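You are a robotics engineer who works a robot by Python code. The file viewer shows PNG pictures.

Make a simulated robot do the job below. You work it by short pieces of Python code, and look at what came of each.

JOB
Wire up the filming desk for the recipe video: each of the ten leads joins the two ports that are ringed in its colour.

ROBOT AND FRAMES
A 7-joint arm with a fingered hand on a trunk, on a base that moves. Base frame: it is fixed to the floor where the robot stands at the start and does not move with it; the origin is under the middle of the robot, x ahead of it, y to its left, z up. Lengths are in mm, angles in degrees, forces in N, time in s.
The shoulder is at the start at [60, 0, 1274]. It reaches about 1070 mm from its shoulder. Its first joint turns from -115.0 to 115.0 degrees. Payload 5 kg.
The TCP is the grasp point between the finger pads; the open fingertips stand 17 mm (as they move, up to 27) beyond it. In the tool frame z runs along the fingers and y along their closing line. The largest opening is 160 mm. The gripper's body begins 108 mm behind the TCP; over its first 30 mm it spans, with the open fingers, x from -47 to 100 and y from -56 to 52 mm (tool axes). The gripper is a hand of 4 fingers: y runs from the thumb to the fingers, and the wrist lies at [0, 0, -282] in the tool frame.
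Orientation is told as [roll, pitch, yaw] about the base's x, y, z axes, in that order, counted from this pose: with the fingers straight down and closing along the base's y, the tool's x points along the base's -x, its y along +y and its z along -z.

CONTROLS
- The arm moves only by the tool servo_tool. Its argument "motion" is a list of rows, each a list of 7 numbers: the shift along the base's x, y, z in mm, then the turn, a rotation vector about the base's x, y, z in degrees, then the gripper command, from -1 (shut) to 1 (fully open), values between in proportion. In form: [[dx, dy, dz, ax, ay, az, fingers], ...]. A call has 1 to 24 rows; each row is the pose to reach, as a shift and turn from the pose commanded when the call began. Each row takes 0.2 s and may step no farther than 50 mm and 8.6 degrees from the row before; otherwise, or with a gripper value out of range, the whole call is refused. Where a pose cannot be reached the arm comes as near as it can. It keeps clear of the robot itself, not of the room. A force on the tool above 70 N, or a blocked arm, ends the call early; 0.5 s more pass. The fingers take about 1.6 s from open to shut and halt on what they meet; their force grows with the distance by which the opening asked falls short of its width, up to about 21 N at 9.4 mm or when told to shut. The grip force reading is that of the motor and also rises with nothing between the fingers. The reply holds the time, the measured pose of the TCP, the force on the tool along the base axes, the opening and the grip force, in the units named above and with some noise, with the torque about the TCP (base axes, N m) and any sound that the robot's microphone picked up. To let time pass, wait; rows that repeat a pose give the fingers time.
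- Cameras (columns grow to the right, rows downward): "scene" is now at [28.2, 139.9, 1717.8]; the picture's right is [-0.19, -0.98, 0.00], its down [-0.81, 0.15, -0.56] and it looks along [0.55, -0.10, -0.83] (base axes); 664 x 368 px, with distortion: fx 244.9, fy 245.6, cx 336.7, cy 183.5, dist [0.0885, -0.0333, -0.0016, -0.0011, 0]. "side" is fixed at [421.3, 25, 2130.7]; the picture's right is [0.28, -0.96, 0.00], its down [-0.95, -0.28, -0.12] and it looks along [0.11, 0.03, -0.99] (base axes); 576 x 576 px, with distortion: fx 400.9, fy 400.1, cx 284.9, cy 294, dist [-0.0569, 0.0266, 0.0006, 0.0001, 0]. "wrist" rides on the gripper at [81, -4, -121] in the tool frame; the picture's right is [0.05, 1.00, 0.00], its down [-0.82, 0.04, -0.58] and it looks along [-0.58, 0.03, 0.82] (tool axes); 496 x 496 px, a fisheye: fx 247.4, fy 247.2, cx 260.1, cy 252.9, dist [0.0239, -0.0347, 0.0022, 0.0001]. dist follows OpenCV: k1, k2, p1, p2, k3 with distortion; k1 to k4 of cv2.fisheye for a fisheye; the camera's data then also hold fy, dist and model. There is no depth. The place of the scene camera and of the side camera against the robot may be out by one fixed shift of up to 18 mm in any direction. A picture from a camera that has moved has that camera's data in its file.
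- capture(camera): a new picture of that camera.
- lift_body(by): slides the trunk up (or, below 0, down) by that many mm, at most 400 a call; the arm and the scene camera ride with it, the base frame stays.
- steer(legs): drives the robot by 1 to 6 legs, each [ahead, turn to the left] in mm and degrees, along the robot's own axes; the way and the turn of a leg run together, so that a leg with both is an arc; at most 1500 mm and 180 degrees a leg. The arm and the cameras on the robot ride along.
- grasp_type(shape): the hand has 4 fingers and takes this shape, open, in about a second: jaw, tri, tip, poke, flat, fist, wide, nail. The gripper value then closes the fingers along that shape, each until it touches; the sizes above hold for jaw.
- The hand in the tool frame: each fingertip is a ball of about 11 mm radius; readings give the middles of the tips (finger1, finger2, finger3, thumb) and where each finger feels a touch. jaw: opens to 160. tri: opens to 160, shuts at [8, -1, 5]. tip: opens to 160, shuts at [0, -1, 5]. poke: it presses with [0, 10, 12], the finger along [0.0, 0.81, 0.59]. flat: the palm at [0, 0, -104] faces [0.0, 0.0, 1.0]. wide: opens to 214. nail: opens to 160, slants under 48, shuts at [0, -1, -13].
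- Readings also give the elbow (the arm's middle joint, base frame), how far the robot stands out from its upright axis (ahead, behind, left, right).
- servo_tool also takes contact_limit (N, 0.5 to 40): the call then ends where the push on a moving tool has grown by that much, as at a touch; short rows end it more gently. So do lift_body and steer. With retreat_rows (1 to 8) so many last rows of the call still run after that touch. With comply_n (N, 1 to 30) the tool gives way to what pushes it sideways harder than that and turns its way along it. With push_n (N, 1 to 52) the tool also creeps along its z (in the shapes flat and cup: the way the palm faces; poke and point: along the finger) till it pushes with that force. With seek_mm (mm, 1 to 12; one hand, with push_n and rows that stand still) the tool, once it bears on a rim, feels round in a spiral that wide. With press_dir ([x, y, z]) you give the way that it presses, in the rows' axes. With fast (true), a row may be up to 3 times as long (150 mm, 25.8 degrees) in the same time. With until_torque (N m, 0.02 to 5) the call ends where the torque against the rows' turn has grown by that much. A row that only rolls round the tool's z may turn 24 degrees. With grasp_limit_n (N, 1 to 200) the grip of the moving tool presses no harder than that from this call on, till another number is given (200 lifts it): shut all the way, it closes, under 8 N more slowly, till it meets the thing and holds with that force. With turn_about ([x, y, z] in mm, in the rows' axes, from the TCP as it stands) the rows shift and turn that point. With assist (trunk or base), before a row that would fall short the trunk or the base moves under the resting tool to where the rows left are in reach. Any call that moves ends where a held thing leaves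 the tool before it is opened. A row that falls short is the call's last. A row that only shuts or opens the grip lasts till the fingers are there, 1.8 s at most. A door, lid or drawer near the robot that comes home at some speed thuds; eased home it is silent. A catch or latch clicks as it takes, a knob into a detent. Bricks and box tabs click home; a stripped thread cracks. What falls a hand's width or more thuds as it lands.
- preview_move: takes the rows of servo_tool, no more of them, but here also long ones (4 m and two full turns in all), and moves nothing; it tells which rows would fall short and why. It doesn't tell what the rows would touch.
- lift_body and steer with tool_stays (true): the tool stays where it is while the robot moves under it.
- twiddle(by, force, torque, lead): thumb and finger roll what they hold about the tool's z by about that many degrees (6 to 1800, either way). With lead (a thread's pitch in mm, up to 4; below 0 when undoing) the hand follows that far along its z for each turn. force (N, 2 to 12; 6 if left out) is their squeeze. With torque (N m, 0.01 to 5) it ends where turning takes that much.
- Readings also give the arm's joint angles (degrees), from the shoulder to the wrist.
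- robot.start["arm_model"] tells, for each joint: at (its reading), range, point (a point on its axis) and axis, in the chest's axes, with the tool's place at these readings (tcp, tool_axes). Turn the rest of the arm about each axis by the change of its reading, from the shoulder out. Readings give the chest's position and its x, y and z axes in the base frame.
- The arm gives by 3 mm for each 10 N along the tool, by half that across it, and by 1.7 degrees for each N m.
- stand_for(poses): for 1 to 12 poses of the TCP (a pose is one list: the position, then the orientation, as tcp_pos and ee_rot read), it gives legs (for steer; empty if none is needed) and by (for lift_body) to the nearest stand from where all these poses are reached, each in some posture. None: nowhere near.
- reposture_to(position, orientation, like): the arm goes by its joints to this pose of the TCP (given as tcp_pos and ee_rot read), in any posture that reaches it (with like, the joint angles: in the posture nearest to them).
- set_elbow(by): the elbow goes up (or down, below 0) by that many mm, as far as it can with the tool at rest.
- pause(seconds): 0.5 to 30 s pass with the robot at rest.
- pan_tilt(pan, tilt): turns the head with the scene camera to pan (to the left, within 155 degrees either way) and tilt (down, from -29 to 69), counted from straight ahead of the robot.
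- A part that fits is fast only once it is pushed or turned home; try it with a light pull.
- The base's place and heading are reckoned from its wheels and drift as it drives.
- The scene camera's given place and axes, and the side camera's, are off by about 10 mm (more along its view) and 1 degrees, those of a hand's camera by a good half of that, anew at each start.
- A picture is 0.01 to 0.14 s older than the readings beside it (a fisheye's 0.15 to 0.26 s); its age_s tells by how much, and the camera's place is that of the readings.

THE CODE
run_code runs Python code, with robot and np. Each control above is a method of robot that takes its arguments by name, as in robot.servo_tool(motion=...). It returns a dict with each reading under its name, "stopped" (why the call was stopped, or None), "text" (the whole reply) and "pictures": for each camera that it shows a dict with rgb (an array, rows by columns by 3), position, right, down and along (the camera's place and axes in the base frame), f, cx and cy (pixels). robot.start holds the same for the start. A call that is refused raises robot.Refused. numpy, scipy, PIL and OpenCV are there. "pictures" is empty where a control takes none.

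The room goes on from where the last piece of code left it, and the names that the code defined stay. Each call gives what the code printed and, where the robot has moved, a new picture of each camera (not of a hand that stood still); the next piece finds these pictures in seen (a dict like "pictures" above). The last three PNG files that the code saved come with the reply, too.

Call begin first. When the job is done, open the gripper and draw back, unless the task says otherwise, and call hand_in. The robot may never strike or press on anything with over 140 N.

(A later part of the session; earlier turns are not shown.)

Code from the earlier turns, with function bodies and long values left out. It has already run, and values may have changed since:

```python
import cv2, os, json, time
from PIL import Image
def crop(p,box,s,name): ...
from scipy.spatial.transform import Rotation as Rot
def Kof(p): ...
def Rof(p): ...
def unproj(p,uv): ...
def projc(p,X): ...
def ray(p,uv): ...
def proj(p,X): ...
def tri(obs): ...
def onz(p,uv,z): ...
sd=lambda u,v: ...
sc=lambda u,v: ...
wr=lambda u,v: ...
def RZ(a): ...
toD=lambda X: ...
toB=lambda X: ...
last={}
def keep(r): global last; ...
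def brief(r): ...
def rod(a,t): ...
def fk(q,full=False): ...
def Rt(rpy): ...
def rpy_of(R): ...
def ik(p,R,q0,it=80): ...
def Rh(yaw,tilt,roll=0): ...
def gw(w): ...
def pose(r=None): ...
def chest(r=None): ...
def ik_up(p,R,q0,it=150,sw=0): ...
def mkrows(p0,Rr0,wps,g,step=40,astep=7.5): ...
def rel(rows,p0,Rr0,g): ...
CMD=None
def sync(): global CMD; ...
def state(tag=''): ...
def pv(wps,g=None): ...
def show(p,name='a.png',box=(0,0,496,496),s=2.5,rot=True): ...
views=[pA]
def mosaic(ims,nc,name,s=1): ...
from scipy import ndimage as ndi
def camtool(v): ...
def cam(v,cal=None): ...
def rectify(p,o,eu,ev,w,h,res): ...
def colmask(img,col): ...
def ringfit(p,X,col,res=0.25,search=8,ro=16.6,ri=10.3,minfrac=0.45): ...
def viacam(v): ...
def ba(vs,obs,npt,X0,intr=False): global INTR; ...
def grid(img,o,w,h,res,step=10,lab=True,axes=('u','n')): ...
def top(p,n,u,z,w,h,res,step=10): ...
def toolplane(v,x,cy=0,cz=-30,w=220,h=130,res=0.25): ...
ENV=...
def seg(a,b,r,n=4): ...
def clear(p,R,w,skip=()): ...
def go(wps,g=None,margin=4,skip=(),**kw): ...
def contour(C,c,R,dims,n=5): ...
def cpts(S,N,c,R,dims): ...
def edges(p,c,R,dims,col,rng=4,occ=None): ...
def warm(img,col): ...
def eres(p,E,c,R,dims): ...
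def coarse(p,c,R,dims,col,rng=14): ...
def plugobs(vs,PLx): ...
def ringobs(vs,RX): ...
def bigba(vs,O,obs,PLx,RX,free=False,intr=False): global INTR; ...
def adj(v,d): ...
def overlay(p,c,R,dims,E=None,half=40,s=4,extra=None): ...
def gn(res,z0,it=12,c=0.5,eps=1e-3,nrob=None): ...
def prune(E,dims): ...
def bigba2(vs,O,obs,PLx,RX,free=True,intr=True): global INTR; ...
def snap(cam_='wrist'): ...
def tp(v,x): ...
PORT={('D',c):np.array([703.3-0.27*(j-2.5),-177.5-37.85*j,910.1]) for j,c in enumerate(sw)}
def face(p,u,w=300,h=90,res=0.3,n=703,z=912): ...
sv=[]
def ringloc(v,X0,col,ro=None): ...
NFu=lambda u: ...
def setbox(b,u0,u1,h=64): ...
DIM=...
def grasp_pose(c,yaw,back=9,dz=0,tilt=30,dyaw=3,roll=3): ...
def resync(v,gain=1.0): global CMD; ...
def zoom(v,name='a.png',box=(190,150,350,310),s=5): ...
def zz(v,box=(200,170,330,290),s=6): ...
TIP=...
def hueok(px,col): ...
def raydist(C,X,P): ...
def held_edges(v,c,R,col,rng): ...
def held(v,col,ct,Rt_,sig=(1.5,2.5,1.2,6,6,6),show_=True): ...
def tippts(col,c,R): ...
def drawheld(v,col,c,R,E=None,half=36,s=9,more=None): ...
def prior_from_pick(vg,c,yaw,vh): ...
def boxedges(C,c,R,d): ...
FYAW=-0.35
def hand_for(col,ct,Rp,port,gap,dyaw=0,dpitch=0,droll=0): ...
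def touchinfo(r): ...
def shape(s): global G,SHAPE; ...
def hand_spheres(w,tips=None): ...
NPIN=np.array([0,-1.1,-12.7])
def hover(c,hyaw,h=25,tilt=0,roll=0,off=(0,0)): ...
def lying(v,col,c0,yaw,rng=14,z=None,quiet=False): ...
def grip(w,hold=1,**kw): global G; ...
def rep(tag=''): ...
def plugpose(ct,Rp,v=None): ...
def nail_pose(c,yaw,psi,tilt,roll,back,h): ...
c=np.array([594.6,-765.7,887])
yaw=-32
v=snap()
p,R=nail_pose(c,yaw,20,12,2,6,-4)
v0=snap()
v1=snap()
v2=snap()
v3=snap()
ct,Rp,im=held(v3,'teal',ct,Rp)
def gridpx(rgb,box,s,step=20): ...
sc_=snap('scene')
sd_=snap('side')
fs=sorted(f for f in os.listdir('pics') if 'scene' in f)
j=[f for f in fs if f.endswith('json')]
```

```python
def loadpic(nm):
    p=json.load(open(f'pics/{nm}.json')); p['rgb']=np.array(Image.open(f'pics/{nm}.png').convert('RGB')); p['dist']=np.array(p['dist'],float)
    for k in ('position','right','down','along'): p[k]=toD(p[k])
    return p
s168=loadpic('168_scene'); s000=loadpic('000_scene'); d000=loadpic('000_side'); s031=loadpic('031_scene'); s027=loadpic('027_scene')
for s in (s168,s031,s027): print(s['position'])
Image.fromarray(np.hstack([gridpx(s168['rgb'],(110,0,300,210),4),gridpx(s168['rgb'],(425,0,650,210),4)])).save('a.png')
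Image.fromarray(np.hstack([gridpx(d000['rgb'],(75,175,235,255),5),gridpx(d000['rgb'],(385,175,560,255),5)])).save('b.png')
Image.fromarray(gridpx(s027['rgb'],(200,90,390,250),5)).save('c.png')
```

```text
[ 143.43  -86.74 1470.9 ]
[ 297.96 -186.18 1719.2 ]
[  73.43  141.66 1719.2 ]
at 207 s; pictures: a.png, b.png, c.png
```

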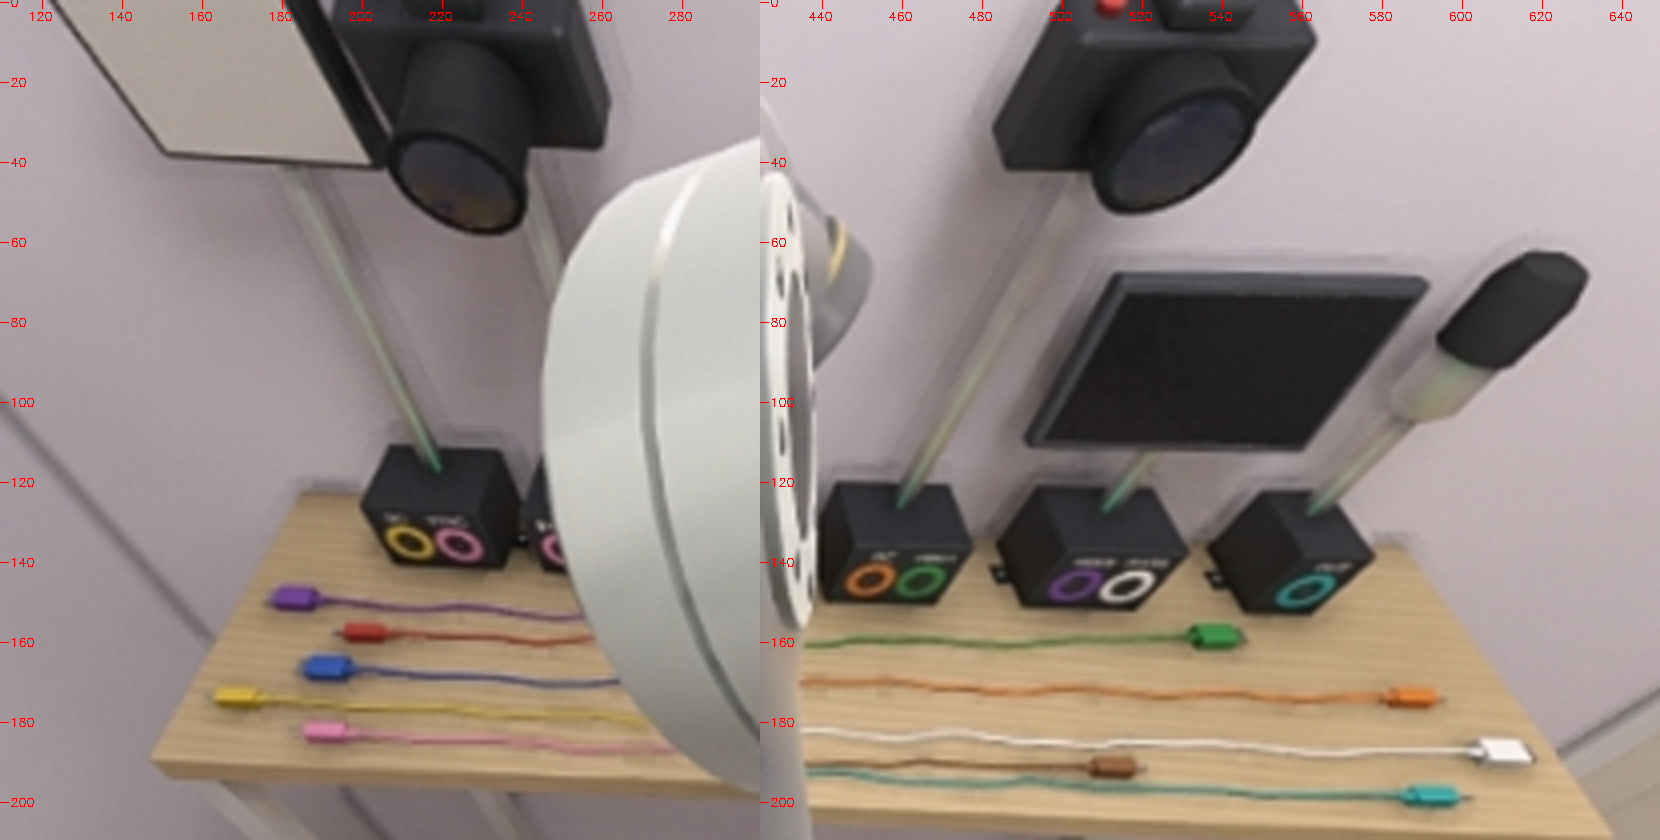

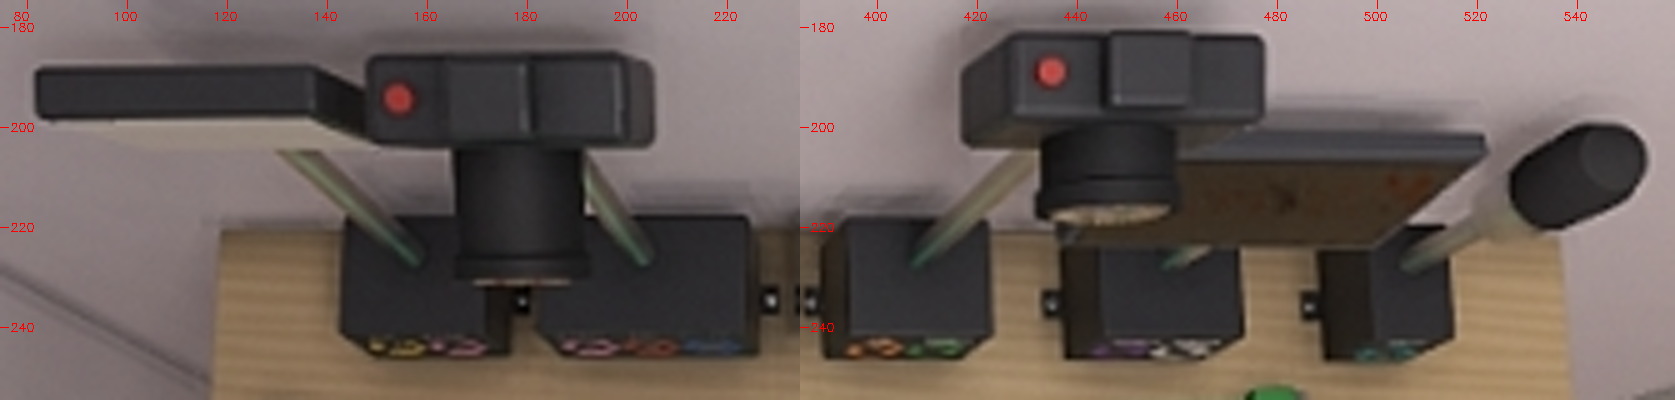

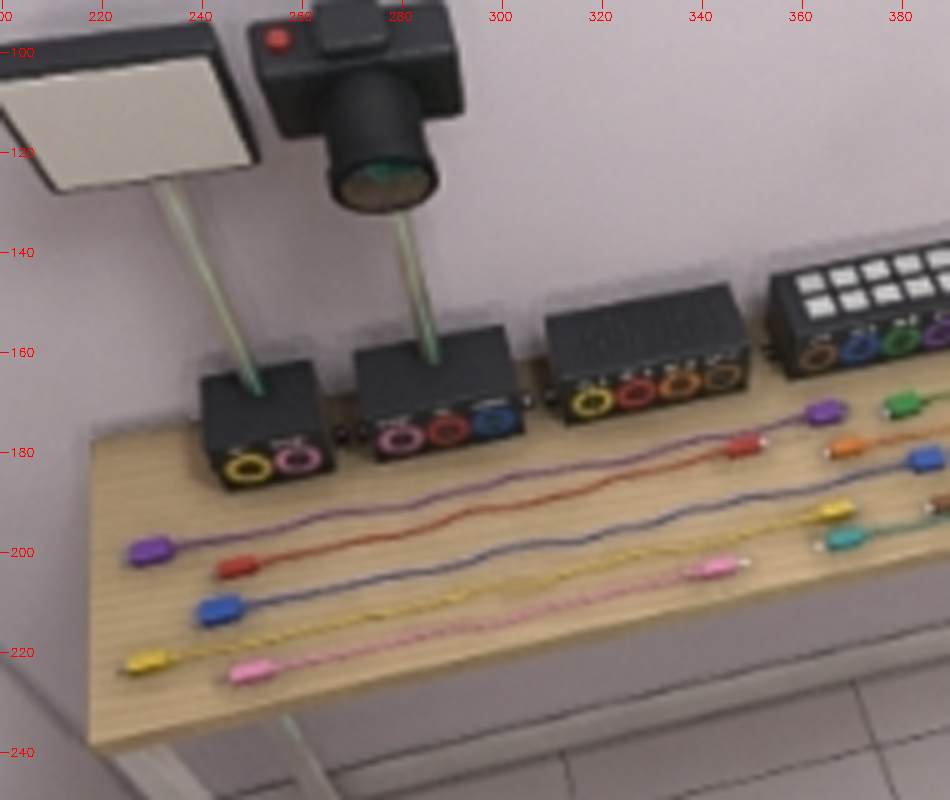

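```python
def fixcam(p,z):
    q=dict(p); R=Rof(p)@Rot.from_rotvec(np.radians(z[3:])).as_matrix(); q['position']=p['position']+Rof(p)@z[:3]; q['right'],q['down'],q['along']=R.T; return q
def pnp(p,X,uv,sig=(12,12,20,1.5,1.5,1.5)):
    o=gn(lambda z:np.r_[(proj(fixcam(p,z),X)-uv).ravel()*2,z/np.array(sig)],np.zeros(6),c=2,nrob=2*len(X)); print(o.x,np.abs(o.fun[:-6]).max()/2); return o.x
Xs=np.array([[651.5,-239.4],[593.1,-238],[661,-170.5],[535.9,-145.2],[621.5,-176.8],[531.5,-802.7],[570,-872],[616,-835],[671,-718],[546,-599]]); Xs=np.c_[Xs,np.full(10,886.5)]
uvs=np.array([sd(*a) for a in [(907,358),(908,423),(833,349),(803,487),(838,392),(1535,489),(1607,446),(1562,395),(1433,335),(1312,473)]])
ZSIDE=pnp(d000,Xs,uvs); D0=fixcam(d000,ZSIDE)
R1=lambda x,y:(425+(x-760)/4-.5,y/4-.5); L1=lambda x,y:(110+x/4-.5,y/4-.5)
SL=lambda x,y:(75+x/5-.5,175+y/5-.5); SR=lambda x,y:(385+(x-800)/5-.5,175+y/5-.5)
left=onz(D0,[sd(*a) for a in [(211,349),(278,383),(261,422),(202,457),(280,487)]],886.5); print(left)
Xc=np.r_[[PORT[k] for k in [('E','orange'),('E','green'),('F','purple'),('F','white'),('G','teal')]],Xs[5:],left]
uvc=np.array([R1(*a) for a in [(871,580),(920,581),(1076,585),(1125,587),(1306,590),(1433,796),(1506,751),(1413,697),(1216,636),(1114,767)]]+[L1(*a) for a in [(295,598),(365,632),(326,667),(238,697),(325,732)]])
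ZSCENE=pnp(s168,Xc,uvc); S1=fixcam(s168,ZSCENE)
for n,a,b in [('cam2 lens centre',R1(1172,150),SR(1108,212)),('cam2 body BL',R1(1005,168),SR(968,148)),('mon TR',R1(1428,284),SR(1486,152)),('mon BR',R1(1303,449),SR(1378,247)),('mon BL',R1(1028,447),SR(1058,243)),('mic top',R1(1552,268),SR(1610,158)),('poleG',R1(1312,510),SR(1407,266)),('poleE',R1(903,503),SR(917,264)),('poleA',L1(436,468),SL(418,264)),('cam1 lens centre',L1(456,184),SL(523,282)),('cam1 BR',L1(603,149),SL(653,146)),('light BL',L1(165,155),SL(150,150)),('A yellow',L1(409,542),SL(397,348)),('A pink',L1(458,543),SL(458,348))]:
    print(n,*tri([(S1,a),(D0,b)]))
```

```text
[ 3.54  1.52 10.56 -0.2   0.2   0.32] 0.6200863081957664
[[664.33 387.13 886.5 ]
 [632.71 324.98 886.5 ]
 [597.42 339.12 886.5 ]
 [566.18 391.32 886.5 ]
 [538.82 320.02 886.5 ]]
[ 14.3    3.27 -11.65   0.33   0.04  -1.41] 0.6912889591426392
cam2 lens centre [ 690.22 -475.33 1227.7 ] [0.49378886997247046, 0.36941647964429997]
cam2 body BL [ 730.86 -420.05 1199.89] [0.040559447907476814, 0.033832164937961845]
mon TR [ 756.86 -724.74 1121.3 ] [0.46148301364063243, 0.35203559738807594]
mon BR [ 738.66 -724.39 1009.76] [0.22266428267506788, 0.1766320555913109]
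mon BL [ 740.84 -537.93 1007.14] [0.17302703276813497, 0.15298971260317404]
mic top [ 747.78 -779.89 1138.69] [0.6646978774853912, 0.49566715063555555]
poleG [ 743.81 -775.81  950.59] [0.12381903853147119, 0.09928165912225527]
poleE [ 743.78 -473.9   951.62] [0.4874783889313732, 0.46016069774497287]
poleA [748.22 280.23 950.84] [0.1685012030928929, 0.16059079770345203]
cam1 lens centre [ 664.99  146.6  1208.49] [0.15361877212136582, 0.12593190879656257]
cam1 BR [ 734.9    88.57 1196.47] [0.45641384029149273, 0.41853759088118186]
light BL [ 742.55  344.25 1175.6 ] [0.7076007126034283, 0.5674353418703814]
A yellow [706.14 303.97 911.5 ] [0.10181663911630763, 0.09428552782252439]
A pink [705.23 265.16 913.75] [0.09220711143842888, 0.08699039687314897]
at 207 s; pictures: none, as the robot has not moved
```

```python
ENV.update({'cam1':([730,85,1190],[790,210,1290]),'lens1':([662,112,1175],[735,182,1262]),'cam2':([728,-538,1195],[790,-417,1290]),'lens2':([687,-510,1192],[735,-441,1262]),'light':([738,215,1170],[790,350,1300]),'mon':([737,-728,1003],[775,-535,1125]),'mic':([724,-803,1010],[770,-758,1143]),
 'poleA':([738,275,880],[755,293,1200]),'poleB':([738,137,880],[755,155,1200]),'poleE':([736,-486,880],[753,-468,1200]),'poleG':([736,-791,880],[753,-773,1020]),'poleF':([736,-641,880],[753,-623,1020])})
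setbox('A',240,329);setbox('B',82,209);setbox('C',-118,47)
TIP['teal']=TIP['pink']=(14,3.5,3.5)
resync(v3,1)
key=('G','teal')
for dr in (8,14,20):
  for gap in(0,-14):
    p,R=hand_for('teal',ct,Rp,PORT[key],gap,droll=dr); print(dr,gap,p,rpy_of(R),clear(p,R,7,skip=('table',)),clear(p,R,7,skip=tuple('ABCDEFG')))
DR=14
p,R=hand_for('teal',ct,Rp,PORT[key],15,droll=DR)
wp=[(CMD[0]+[5,0,15],CMD[1]),(p+[-8,0,10],R),(p,R)]
print(pv(wp)); print(pv(wp+[(p+[30,0,0],R)]))
```

```text
8 0 [ 667.61 -780.1   902.77] [  8.9  -14.94   4.43] (5.9, 'f3', 'F') (14.9, 'f1', 'table')
8 -14 [ 681.61 -780.19  902.77] [  8.9  -14.94   4.43] (-6.9, 'f3', 'F') (14.9, 'f1', 'table')
14 0 [ 667.62 -779.39  903.01] [ 15.1  -15.36   2.81] (6.3, 'f3', 'F') (18.3, 'th', 'table')
14 -14 [ 681.62 -779.47  903.01] [ 15.1  -15.36   2.81] (-5.2, 'f3', 'F') (18.3, 'th', 'table')
20 0 [ 667.62 -778.7   903.33] [ 21.32 -15.6    1.15] (7.4, 'f3', 'F') (14.1, 'th', 'table')
20 -14 [ 681.62 -778.79  903.33] [ 21.32 -15.6    1.15] (-2.3, 'f3', 'F') (14.1, 'th', 'table')
(5, 'every row is in reach')
(6, 'every row is in reach')
at 207 s; pictures: scene, wrist, side
```

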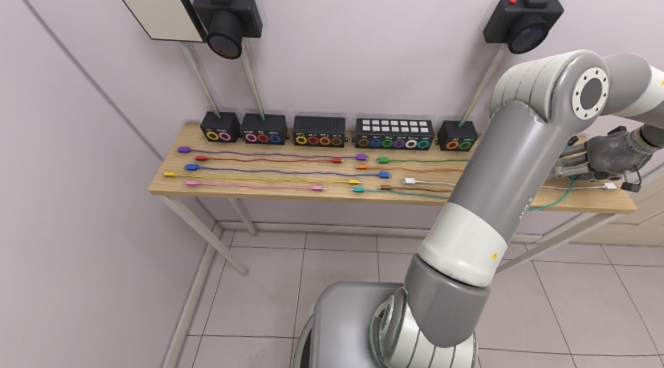

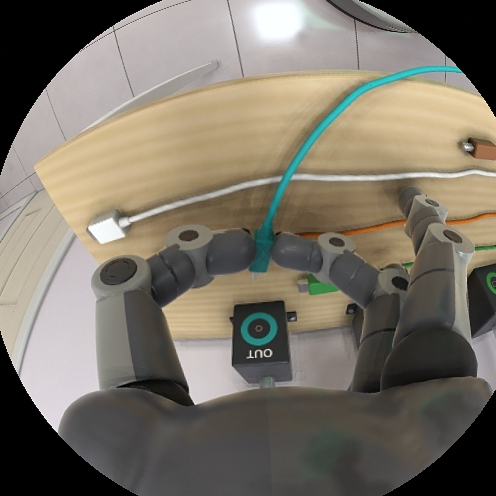

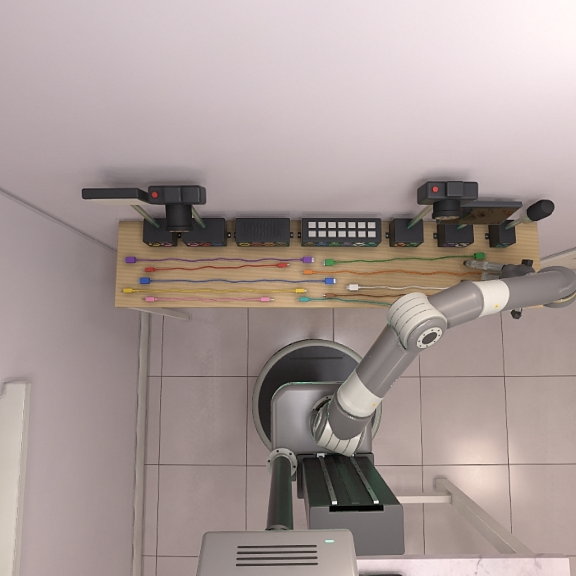

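```python
DR=21
p,R=hand_for('teal',ct,Rp,PORT[key],15,droll=DR)
wp=[(CMD[0]+[5,0,15],CMD[1]),(p+[-8,0,10],R),(p,R)]
print(pv(wp+[(p+[30,0,0],R)]))
go(wp,step=12,astep=4,margin=2); rep(); v=snap(); resync(v,0.7)
ct,Rp,im=held(v,'teal',ct,Rp); f=ringloc(v,PORT[key],'teal'); print(f)
def tipof(col,ct,Rp,v):
    c,R=plugpose(ct,Rp,v); return c+R@[DIM[col][0]/2+TIP[col][0],0,0]
print('tip',tipof('teal',ct,Rp,v))
mosaic([im,zz(v,(205,215,313,323),6)],2,'a.png')
```

```text
(7, 'would fall short: row 7 (row 7: the arm is stretched; short by 11.0 mm and 0.0 degrees; the last pose is in reach with the trunk moved by 50.0 mm; with assist the robot looks for a place from which the rows are in reach)')
 p [ 651.8 -779.6  903.7] rpy [ 22.4 -15.7   0.8] F [-0.4 -0.2 -0.3] w 5.7 f 9.4 q [  51   67  -29   30  -86 -125   67]
   tips [[30.5, 93.7, 5.0], [-0.2, 12.9, -11.5], [-30.2, 93.6, 5.1], [0.2, -17.3, -13.8]]
   f2 at [1.2, 5.3, -12.5] rel [ 1.4 -7.6 -1. ] world [ 647.  -779.5  916.4]
   th at [-0.6, -7.3, -11.2] rel [-0.8 10.   2.6] world [ 650.5 -790.6  911.2]
teal held: d [ 0.   0.2  0.   0.1 -0.8  2.6] n 37 / 49 med 0.22 c [ 656.6 -783.3  909.8] rpy [20.9 -1.7  1.7] pinch in plug [-7.6 -0.9  5.1]
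{'X': array([ 700.24, -782.84,  908.58]), 'uv': array([252.2 , 288.49]), 'r': np.float64(17.16310867824172), 'n': 55, 'sd': np.float64(0.104183038684337), 'Xr': array([ 699.18, -783.2 ,  909.16])}
tip [ 684.53 -782.48  910.64]
at 210 s; pictures: scene, wrist, side, a.png
```

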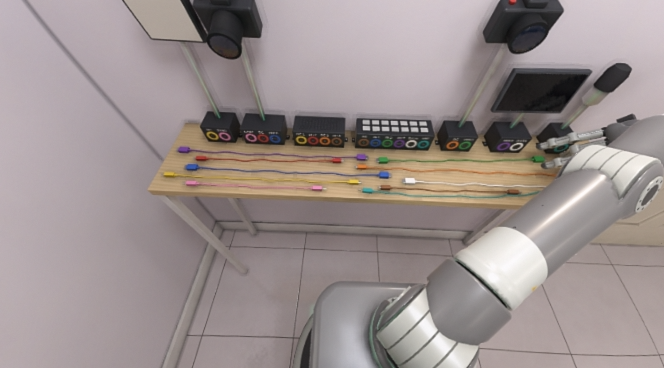

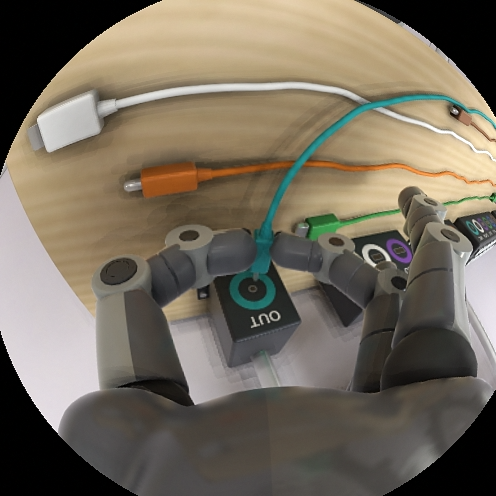

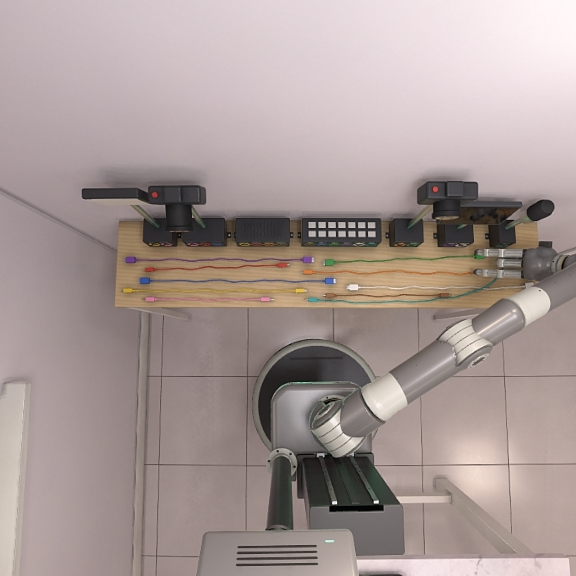

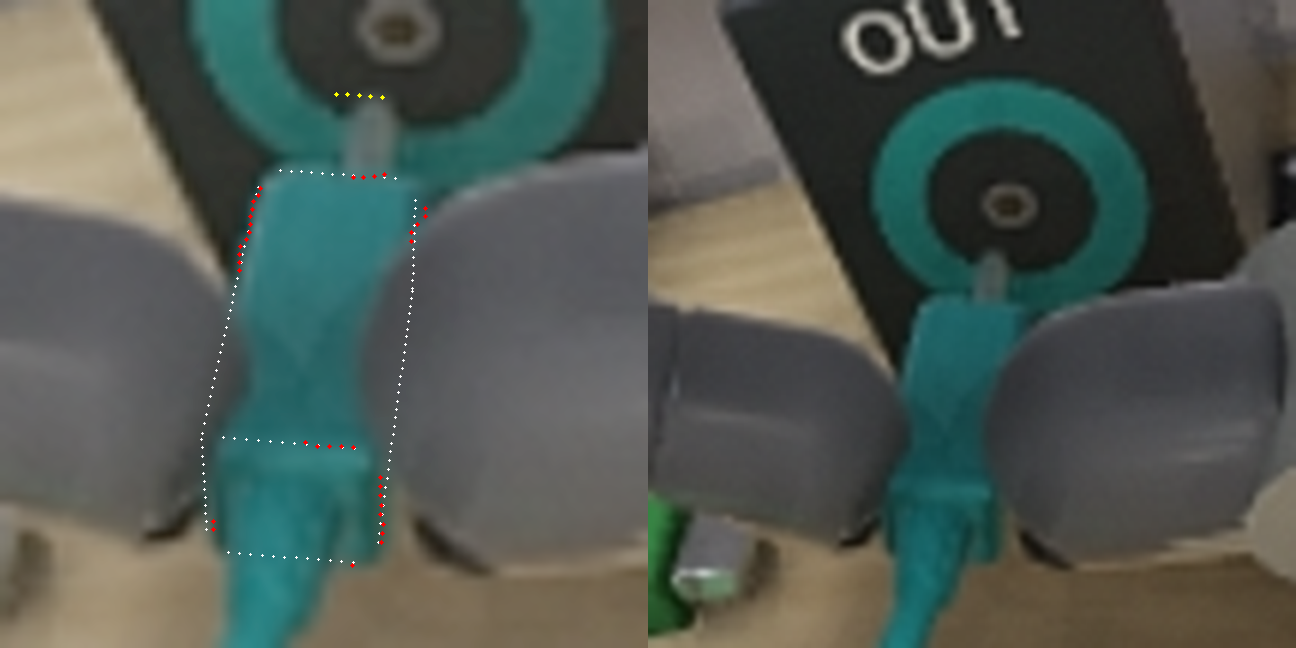

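```python
ct,Rp=prior_from_pick(v1,np.array([596,-763.5,887]),-20,v3); ct,Rp,_=held(v3,'teal',ct,Rp)
p,R=hand_for('teal',ct,Rp,PORT[key],25,droll=19); go([(p,R)],step=5,margin=2)
r=keep(robot.steer(legs=[[55,0]],tool_stays=True)); state(); r=keep(robot.lift_body(by=60,tool_stays=True)); state(); print(r['robot x, y, heading'],chest()[0])
v=snap(); resync(v,1); f=ringloc(v,PORT[key],'teal'); print(f); print('tip',tipof('teal',ct,Rp,v))
c_,R_=plugpose(ct,Rp,v); mosaic([drawheld(v,'teal',c_,R_)],1,'a.png')
```

```text
teal held: d [0.7 0.7 0.  1.7 2.4 1.6] n 44 / 49 med 0.2 c [ 597.6 -763.3  908.2] rpy [  1.    2.2 -18.4] pinch in plug [-7.5 -0.7  5.1]
 p [ 644.6 -778.5  905.8] rpy [ 20.3 -15.3   1.4] F [-1.3 -0.7  0.4] w 5.7 f 9.5 q [  46   58  -37   52  -90 -117   49]
 p [ 646.5 -778.   904.3] rpy [ 20.3 -15.3   1.4] F [-0.4  0.2 -0.2] w 5.7 f 9.7 q [  45   61  -39   56  -91 -111   42]
[231.3, -187.4, 17.0] [ 171.37 -242.89 1084.  ]
{'X': array([ 700.24, -782.86,  910.63]), 'uv': array([248.33, 294.6 ]), 'r': np.float64(17.003351874402597), 'n': 69, 'sd': np.float64(0.12650128282300208), 'Xr': array([ 700.64, -782.74,  910.41])}
tip [ 678.72 -781.26  910.48]
at 215 s; pictures: scene, wrist, side, a.png
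```

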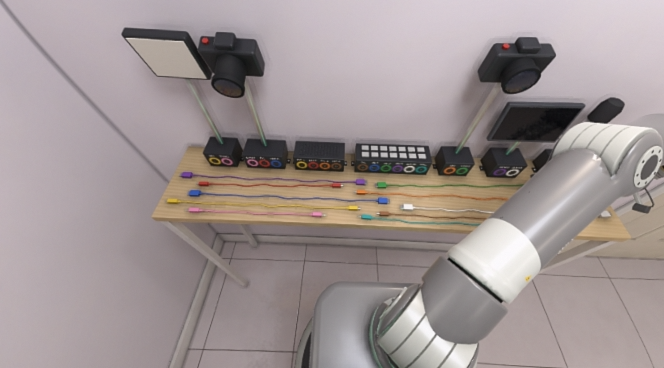

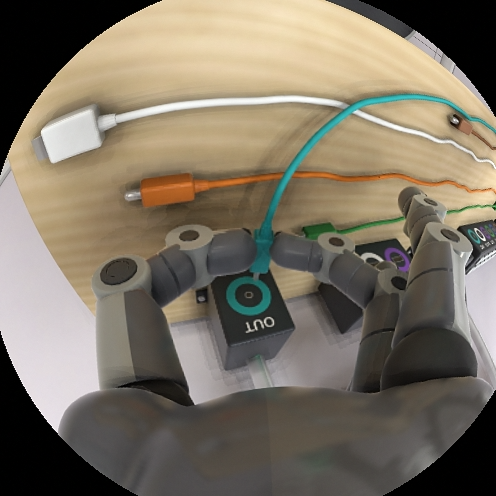

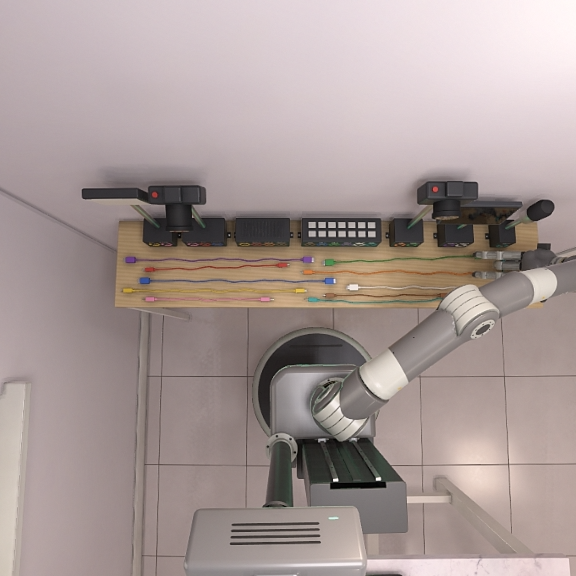

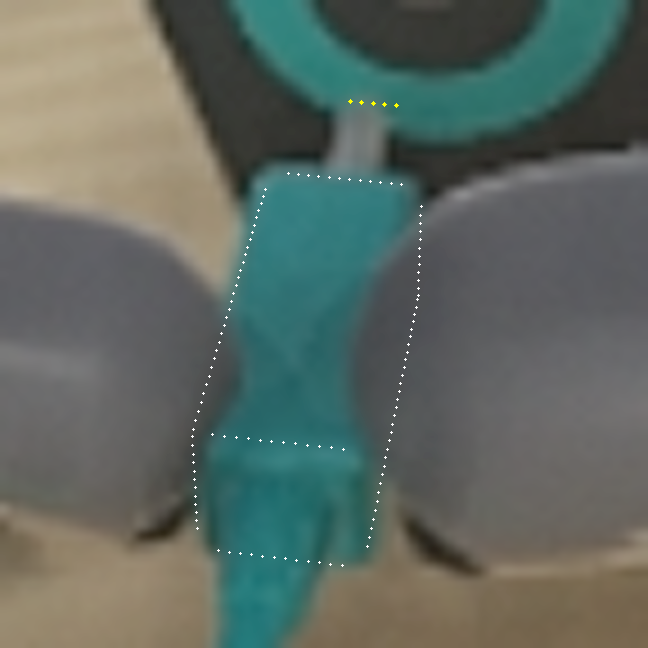

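```python
def tipmodel(col,C,c,R):
    "points (plug frame) and outward directions on the metal tip's visible outline"
    d=DIM[col];L,w,h=TIP[col]; e=R.T@(C-c); P=[];N=[]; rnd=abs(w-h)<0.1
    for x in np.arange(d[0]/2+1,d[0]/2+L-1.4,0.7):
        for sy in(-1,1):
            if rnd:
                nn=np.cross([1,0,0],np.array([x,0,0])-e); nn/=np.linalg.norm(nn); nn*=np.sign(nn[1])*sy; P.append(np.array([x,0,0])+nn*w/2); N.append(nn)
            else:
                sz=-1 if sy*e[1]>w/2 else 1
                q=np.array([x,sy*w/2,sz*(h/2-0.6)]); nn=np.cross([1,0,0],q-e); nn/=np.linalg.norm(nn); nn*=np.sign(nn[1])*sy; P.append(q); N.append(nn)
    for y in (np.linspace(-.5,.5,3) if rnd else np.linspace(-w/2+1.5,w/2-1.5,12)):
        q=np.array([d[0]/2+L-(0.4 if rnd else 0.1),y,h/2-(0.4 if rnd else 0.1)]); nn=np.cross([0,1,0],q-e); nn/=np.linalg.norm(nn); nn*=np.sign(nn[0]); P.append(q); N.append(nn)
    P=np.array(P);N=np.array(N)
    t=(d[0]/2-e[0])/(P[:,0]-e[0]); zf=e[2]+t*(P[:,2]-e[2]); ok=zf>d[2]/2+0.6
    return P[ok],N[ok]
def tip_edges(v,c,R,col,rng):
    P,N=tipmodel(col,v['position'],c,R)
    if not len(P): return dict(P=P,uv=np.zeros((0,2)),nv=np.zeros((0,2)))
    X=c+P@R.T; uv=proj(v,X); nv=proj(v,X+0.5*N@R.T)-uv; nv/=np.linalg.norm(nv,axis=1)[:,None]
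    F=v['rgb'].astype(np.float32); s=np.arange(-rng-2,rng+2.01,0.25); ki=[];off=[]
    for k in range(len(uv)):
        Q=uv[k]+nv[k]*s[:,None]; pr=np.stack([ndi.map_coordinates(F[...,ch],[Q[:,1],Q[:,0]],order=1) for ch in range(3)],1)
        g=np.r_[0,0,0,np.linalg.norm(np.sqrt(pr[6:]+5)-np.sqrt(pr[:-6]+5),axis=1),0,0,0]; sat=(pr.max(1)-pr.min(1))/(pr.max(1)+1); best=None
        for i in range(8,len(s)-8):
            if g[i]>=g[i-1] and g[i]>g[i+1] and g[i]>1.0 and sat[i-5]<0.27 and pr[i-5].max()>70:
                sc_=g[i]*np.exp(-(s[i]/(rng+1))**2)
                if best is None or sc_>best[0]: best=(sc_,s[i])
        if best: ki.append(k);off.append(best[1])
    k=np.array(ki,int); return dict(P=P[k],uv=uv[k]+nv[k]*np.array(off).reshape(-1,1),nv=nv[k])
def held(v,col,ct,Rt_,sig=(0.8,2.0,1.0,4,5,5),show_=True,rngs=(4,2.5,1.5,1.5),usetip=True):
    d=DIM[col]; mid=(v['tips'][1]+v['tips'][3])/2+[0,1,0]
    def P(z):
        dR=Rot.from_rotvec(Rt_@np.radians(z[3:])).as_matrix(); return mid+dR@(ct-mid)+Rt_@z[:3],dR@Rt_
    def W(z):
        a,b=P(z); return v['tcp']+v['R']@a,v['R']@b
    z=np.zeros(6)
    for rng in rngs:
        E=held_edges(v,*W(z),col,rng); T=tip_edges(v,*W(z),col,min(rng,2.5))
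        if not usetip: T={k:x[:0] for k,x in T.items()}
        n=len(E['S'])+len(T['P'])
        def res(z_):
            c,R=W(z_); return np.r_[eres(v,E,c,R,d) if len(E['S']) else [],((proj(v,c+T['P']@R.T)-T['uv'])*T['nv']).sum(1) if len(T['P']) else [],z_/np.array(sig)]
        o=gn(res,z,nrob=n,it=6); z=o.x
    c,R=W(z); ct2,R2=P(z); ang=Rot.from_matrix(R).as_euler('xyz',degrees=True)
    if show_: print(col,'held: d',z.round(1),'n',len(E['S']),len(T['P']),'med',round(np.median(np.abs(o.fun[:n])),2),'rpy',ang.round(1),'pinch',(R2.T@(mid-ct2)).round(1))
    return ct2,R2,drawheld(v,col,c,R,dict(uv=np.r_[E['uv'],T['uv']]))
def portseen(v,key,quiet=False):
    f=ringloc(v,PORT[key],key[1])
    if f is None: print('no ring'); return None
    if not quiet: print('ring',f['X'].round(1),'r',round(f['r'],2),'n',f['n'],'Xr',f['Xr'].round(1))
    return f
def face_coords(d): return RZ(FYAW).T@d
ct,Rp,im=held(v,'teal',ct,Rp); X=portseen(v,key)['X']
p,R=hand_for('teal',ct,Rp,X,3,droll=19); go([(p,R)],step=5,margin=2)
v=snap(); ct,Rp,im2=held(v,'teal',ct,Rp); X=portseen(v,key)['X']; print('tip-port',face_coords(tipof('teal',ct,Rp,v)-X),v['tcp']-CMD[0])
mosaic([im,im2],2,'a.png')
```

```text
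teal held: d [ 0.1  0.2  0.1 -0.5 -1.4  0.8] n 44 14 med 0.35 rpy [18.6 -1.3 -0. ] pinch [-7.6 -0.9  5. ]
ring [ 700.2 -782.9  910.6] r 17.0 n 69 Xr [ 700.6 -782.7  910.4]
teal held: d [-0.   0.   0.1  0.2 -0.6  1.1] n 38 0 med 0.2 rpy [19.1 -0.9  0.4] pinch [-7.6 -0.9  4.9]
ring [ 700.2 -782.5  909.9] r 16.99 n 47 Xr [ 700.7 -782.4  909.6]
tip-port [-3.29  0.39  1.79] [-0.31  0.24  0.41]
at 217 s; pictures: scene, wrist, side, a.png
```

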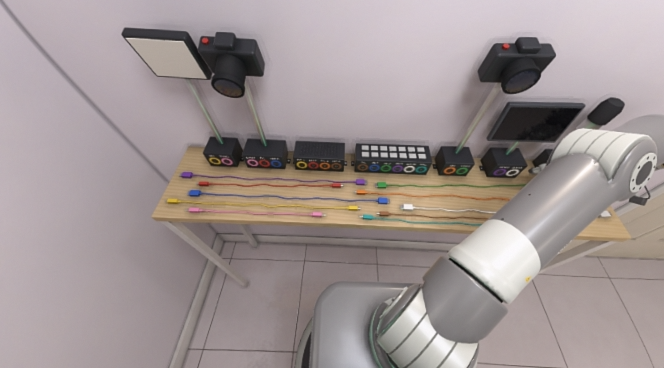

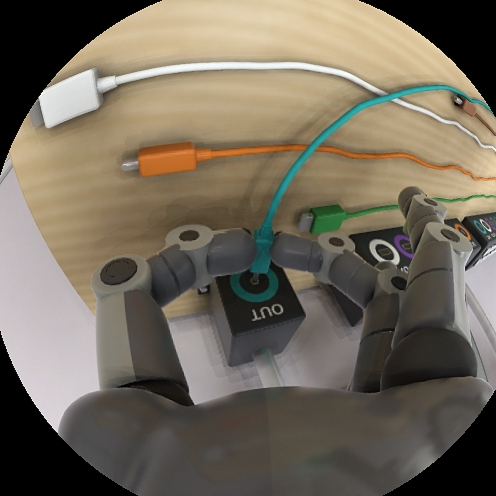

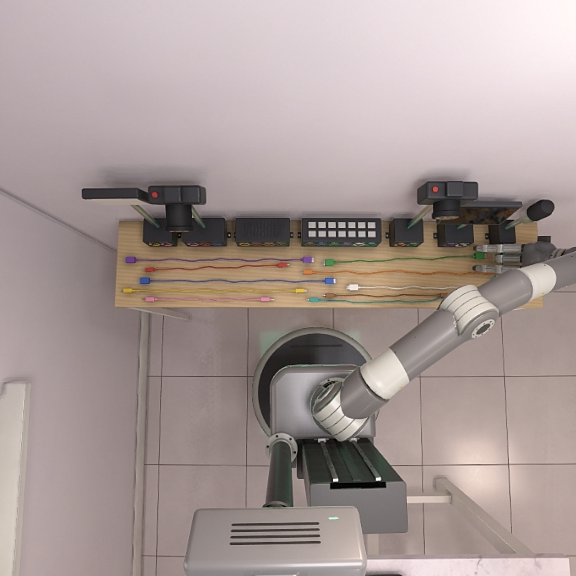

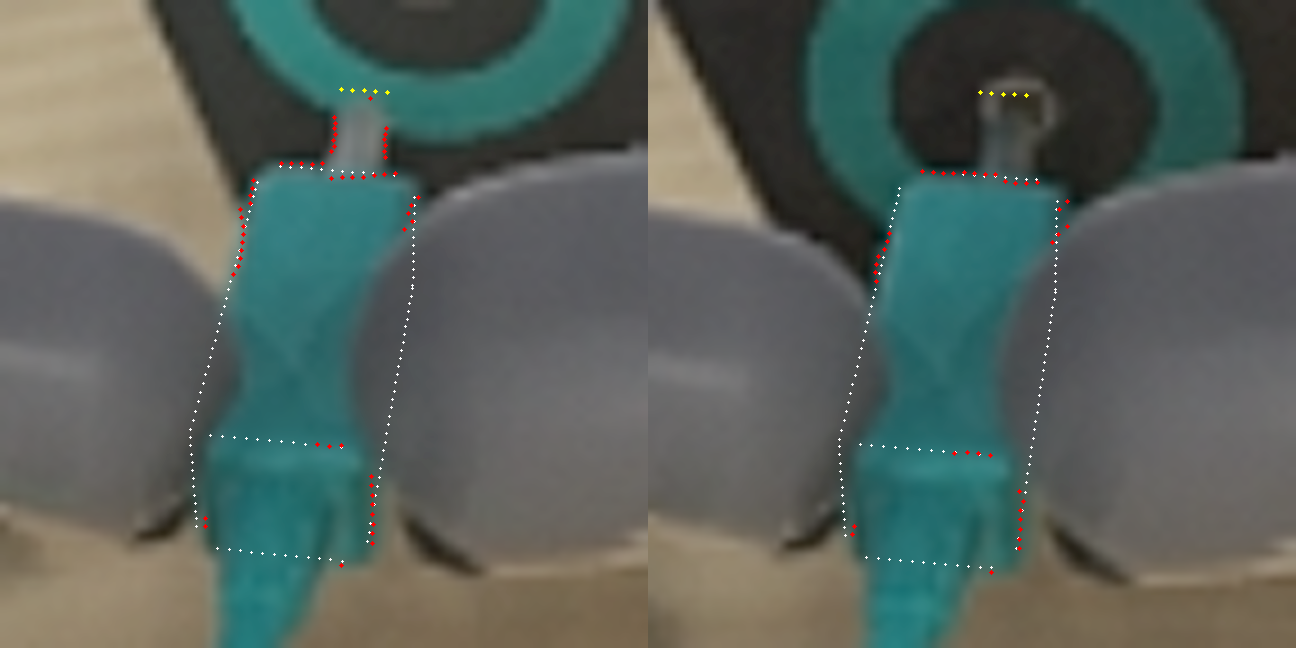

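```python
def shift(d,**kw):
    kw.setdefault('margin',None); kw.setdefault('check',False); kw.setdefault('quiet',True)
    return go([(CMD[0]+RZ(FYAW)@np.array(d,float),CMD[1])],**kw)
def force(t=0.5):
    r=keep(robot.pause(seconds=t)); return face_coords(toD(r['mean force']))
def sounds(r):
    for l in r['text'].split('\n'):
        if any(k in l.lower() for k in('sound','click','thud','crack','heard')): print('   !!',l)
shift([0,-0.4,-1.3]); F0=force(); p0=pose()[0]; print(F0)
for k in range(8):
    r=shift([1,0,0],hold=1); sounds(r); F=force()-F0; print(k+1,face_coords(pose()[0]-p0),F,last['grip_width'],last['finger_force'],[t is not None for t in last['touch']])
    if F[0]<-4: break
v=snap(); ct2,Rp2,im2=held(v,'teal',ct,Rp); X2=portseen(v,key); print('tip-port',face_coords(tipof('teal',ct2,Rp2,v)-X))
mosaic([im2],1,'a.png')
```

```text
[-0.05 -0.28 -0.31]
1 [ 1.91 -0.23 -1.6 ] [0.33 0.03 0.15] 5.7 8.7 [False, True, False, True]
2 [ 2.56 -0.52  0.1 ] [ 0.44  0.43 -0.06] 5.7 9.6 [False, True, False, True]
3 [4.42 0.2  0.  ] [ 0.18  0.54 -0.24] 5.7 9.7 [False, True, False, True]
4 [ 4.62 -1.31 -1.  ] [-0.12  1.11  0.51] 5.7 9.5 [False, True, False, True]
5 [5.74 0.45 0.7 ] [-0.51  0.56  0.44] 5.7 9.4 [False, True, False, True]
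6 [5.88 0.21 0.  ] [-0.09  0.61  0.15] 5.7 10.1 [False, True, False, True]
7 [ 6.58  0.11 -0.2 ] [-1.11  0.66  0.32] 5.8 9.2 [False, True, False, True]
8 [ 8.36  0.54 -0.1 ] [-1.77  0.3   0.32] 6.6 9.7 [False, True, False, True]
teal held: d [-0.1 -0.2 -0.2  0.7  1.   0.7] n 36 0 med 0.25 rpy [19.8 -0.3  1.3] pinch [-7.7 -0.8  5.4]
ring [ 700.2 -781.7  910.3] r 17.02 n 37 Xr [ 700.4 -781.6  910.2]
tip-port [3.61 1.16 0.35]
at 227 s; pictures: scene, wrist, side, a.png
```

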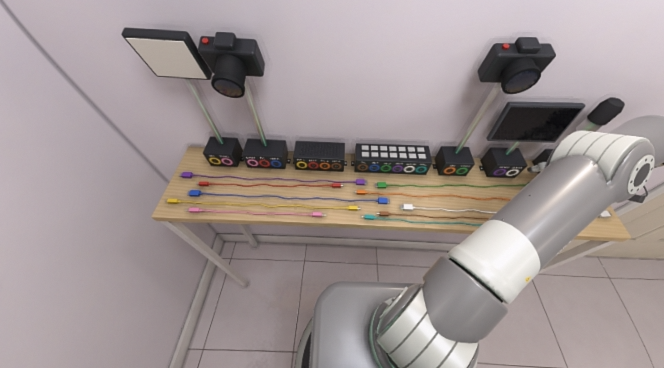

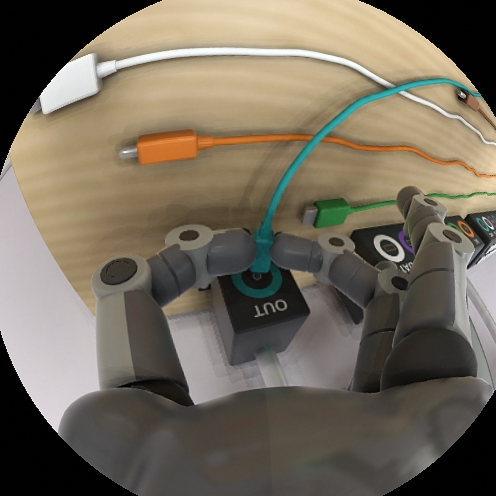

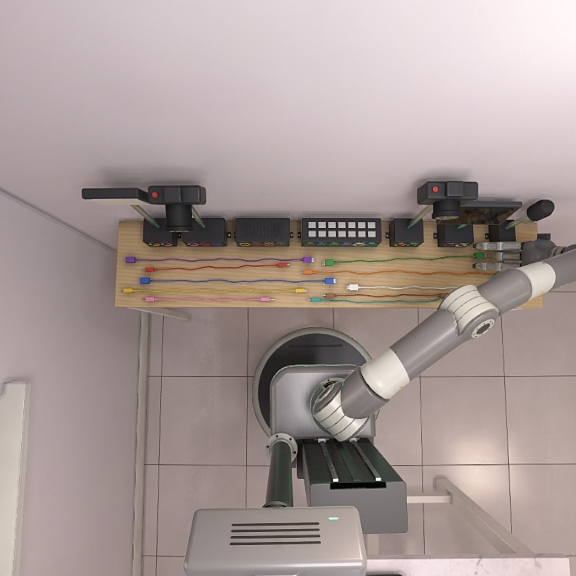

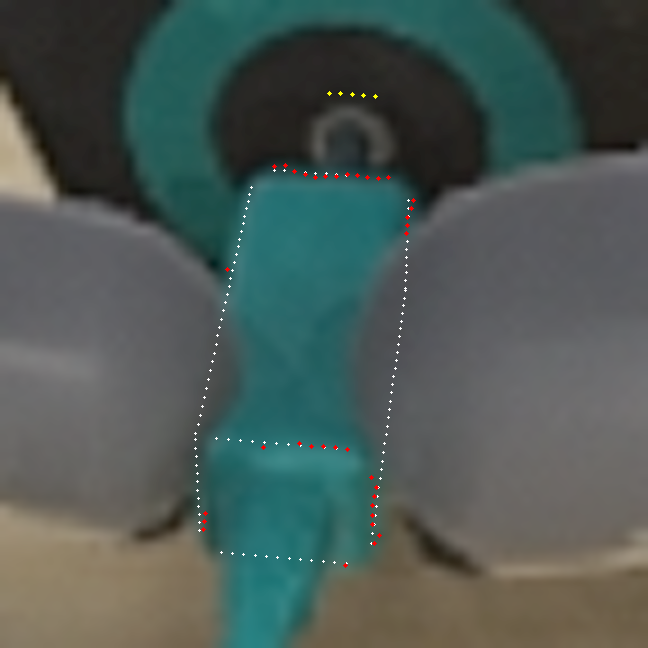

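```python
for k in range(8,20):
    r=shift([1,0,0],hold=1); sounds(r); F=force()-F0; sounds(last); print(k+1,face_coords(pose()[0]-p0),F,last['grip_width'],last['finger_force'],[t is not None for t in last['touch']])
    if F[0]<-7 or last['touch'][2] is not None: break
v=snap(); ct2,Rp2,im2=held(v,'teal',ct,Rp); X2=portseen(v,key); print('tip-port',face_coords(tipof('teal',ct2,Rp2,v)-X)); rep()
mosaic([im2],1,'a.png')
```

```text
9 [8.01 0.02 0.1 ] [-2.3  -1.21 -0.18] 5.6 20.8 [False, True, False, True]
10 [ 9.09 -0.18  0.  ] [-4.18 -0.34  0.29] 5.6 20.5 [False, True, False, True]
11 [10.98 -1.24 -0.5 ] [-3.25 -1.37  0.05] 5.6 20.8 [False, True, True, True]
teal held: d [-0.2 -0.2 -0.2 -0.5  1.   2.3] n 36 0 med 0.12 rpy [18.7 -0.6  2.9] pinch [-7.9 -0.9  4.8]
ring [ 700.2 -782.   910.2] r 17.07 n 37 Xr [ 700.  -782.   910.4]
tip-port [6.25 1.45 0.22]
 p [ 674.7 -780.7  903.1] rpy [ 20.8 -13.9   0.8] F [-3.1 -1.4  0. ] w 5.6 f 21.4 q [  46   65  -37   47  -90 -113   50]
   tips [[30.1, 95.1, 4.9], [0.9, 12.7, -11.3], [-29.4, 94.7, 4.9], [0.2, -17.3, -13.8]]
   f2 at [1.8, 4.6, -10.6] rel [ 0.9 -8.1  0.7] world [ 670.2 -780.2  913.9]
   f3 at [-37.5, 103.8, 12.1] rel [-8.1  9.1  7.2] world [ 703.5 -678.9  936.9]
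   th at [-2.1, -7.0, -10.0] rel [-2.3 10.3  3.8] world [ 675.2 -790.8  910.3]
at 230 s; pictures: scene, wrist, side, a.png
```

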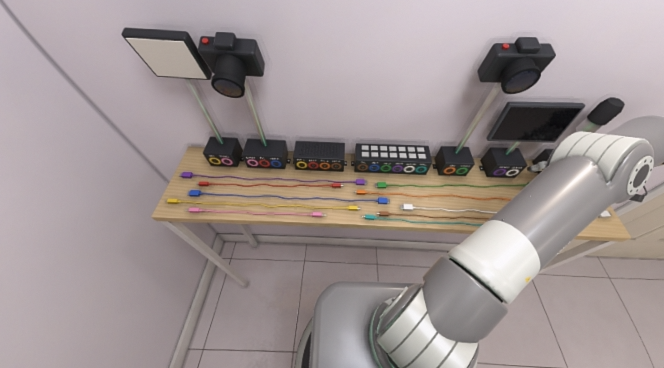

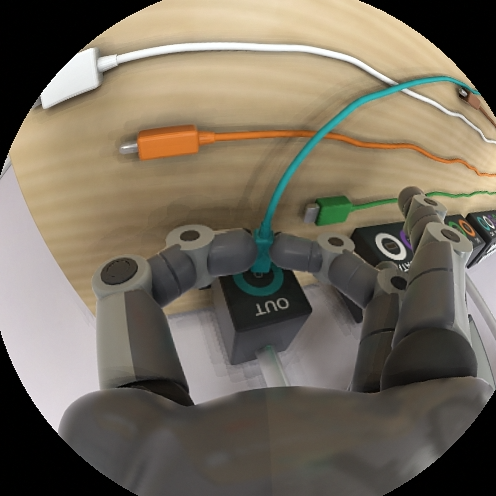

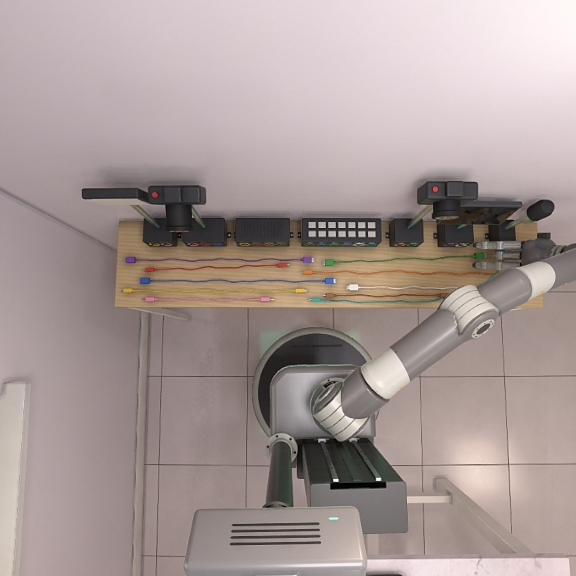

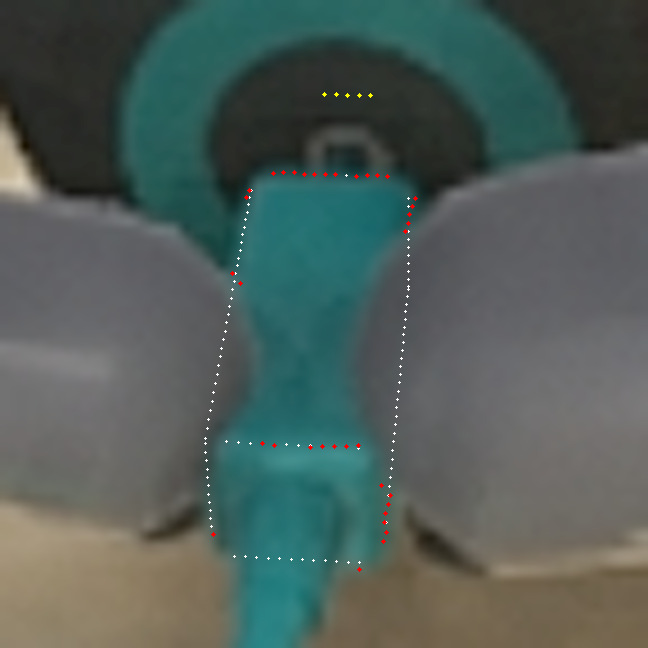

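```python
def turn(rv,about,**kw):
    "turn by rv (deg, desk axes) about a point given in the tool frame"
    kw.setdefault('margin',None); kw.setdefault('check',False); kw.setdefault('quiet',True)
    P=CMD[0]+CMD[1]@about; R=Rot.from_rotvec(np.radians(rv)).as_matrix()@CMD[1]
    return go([(P-R@about,R)],**kw)
turn([0,0,2.5],NPIN); shift([-0.7,0,0]); print(force()-F0,last['touch'])
r=grip(22,hold=1); sounds(r); rep('open'); v=snap()
shift([-22,0,12],step=8); va_=snap()
keep(robot.pause(seconds=2)); vb_=snap()
mosaic([zz(x,(205,215,315,315),5) for x in (v,va_,vb_)],3,'a.png')
```

```text
[-0.06 -3.29 -0.36] [None, [1.7, 5.0, -9.4], None, [-3.8, -6.7, -9.2]]
open p [ 674.4 -779.6  904.1] rpy [ 20.8 -13.9   3.5] F [-0.5 -0.7  0.2] w 22.3 f 0.0 q [  47   65  -36   45  -90 -115   50]
   tips [[30.4, 122.1, -13.0], [-0.8, 22.5, -10.4], [-29.9, 125.0, -15.7], [-0.2, -24.2, -13.6]]
at 238 s; pictures: scene, wrist, side, a.png
```

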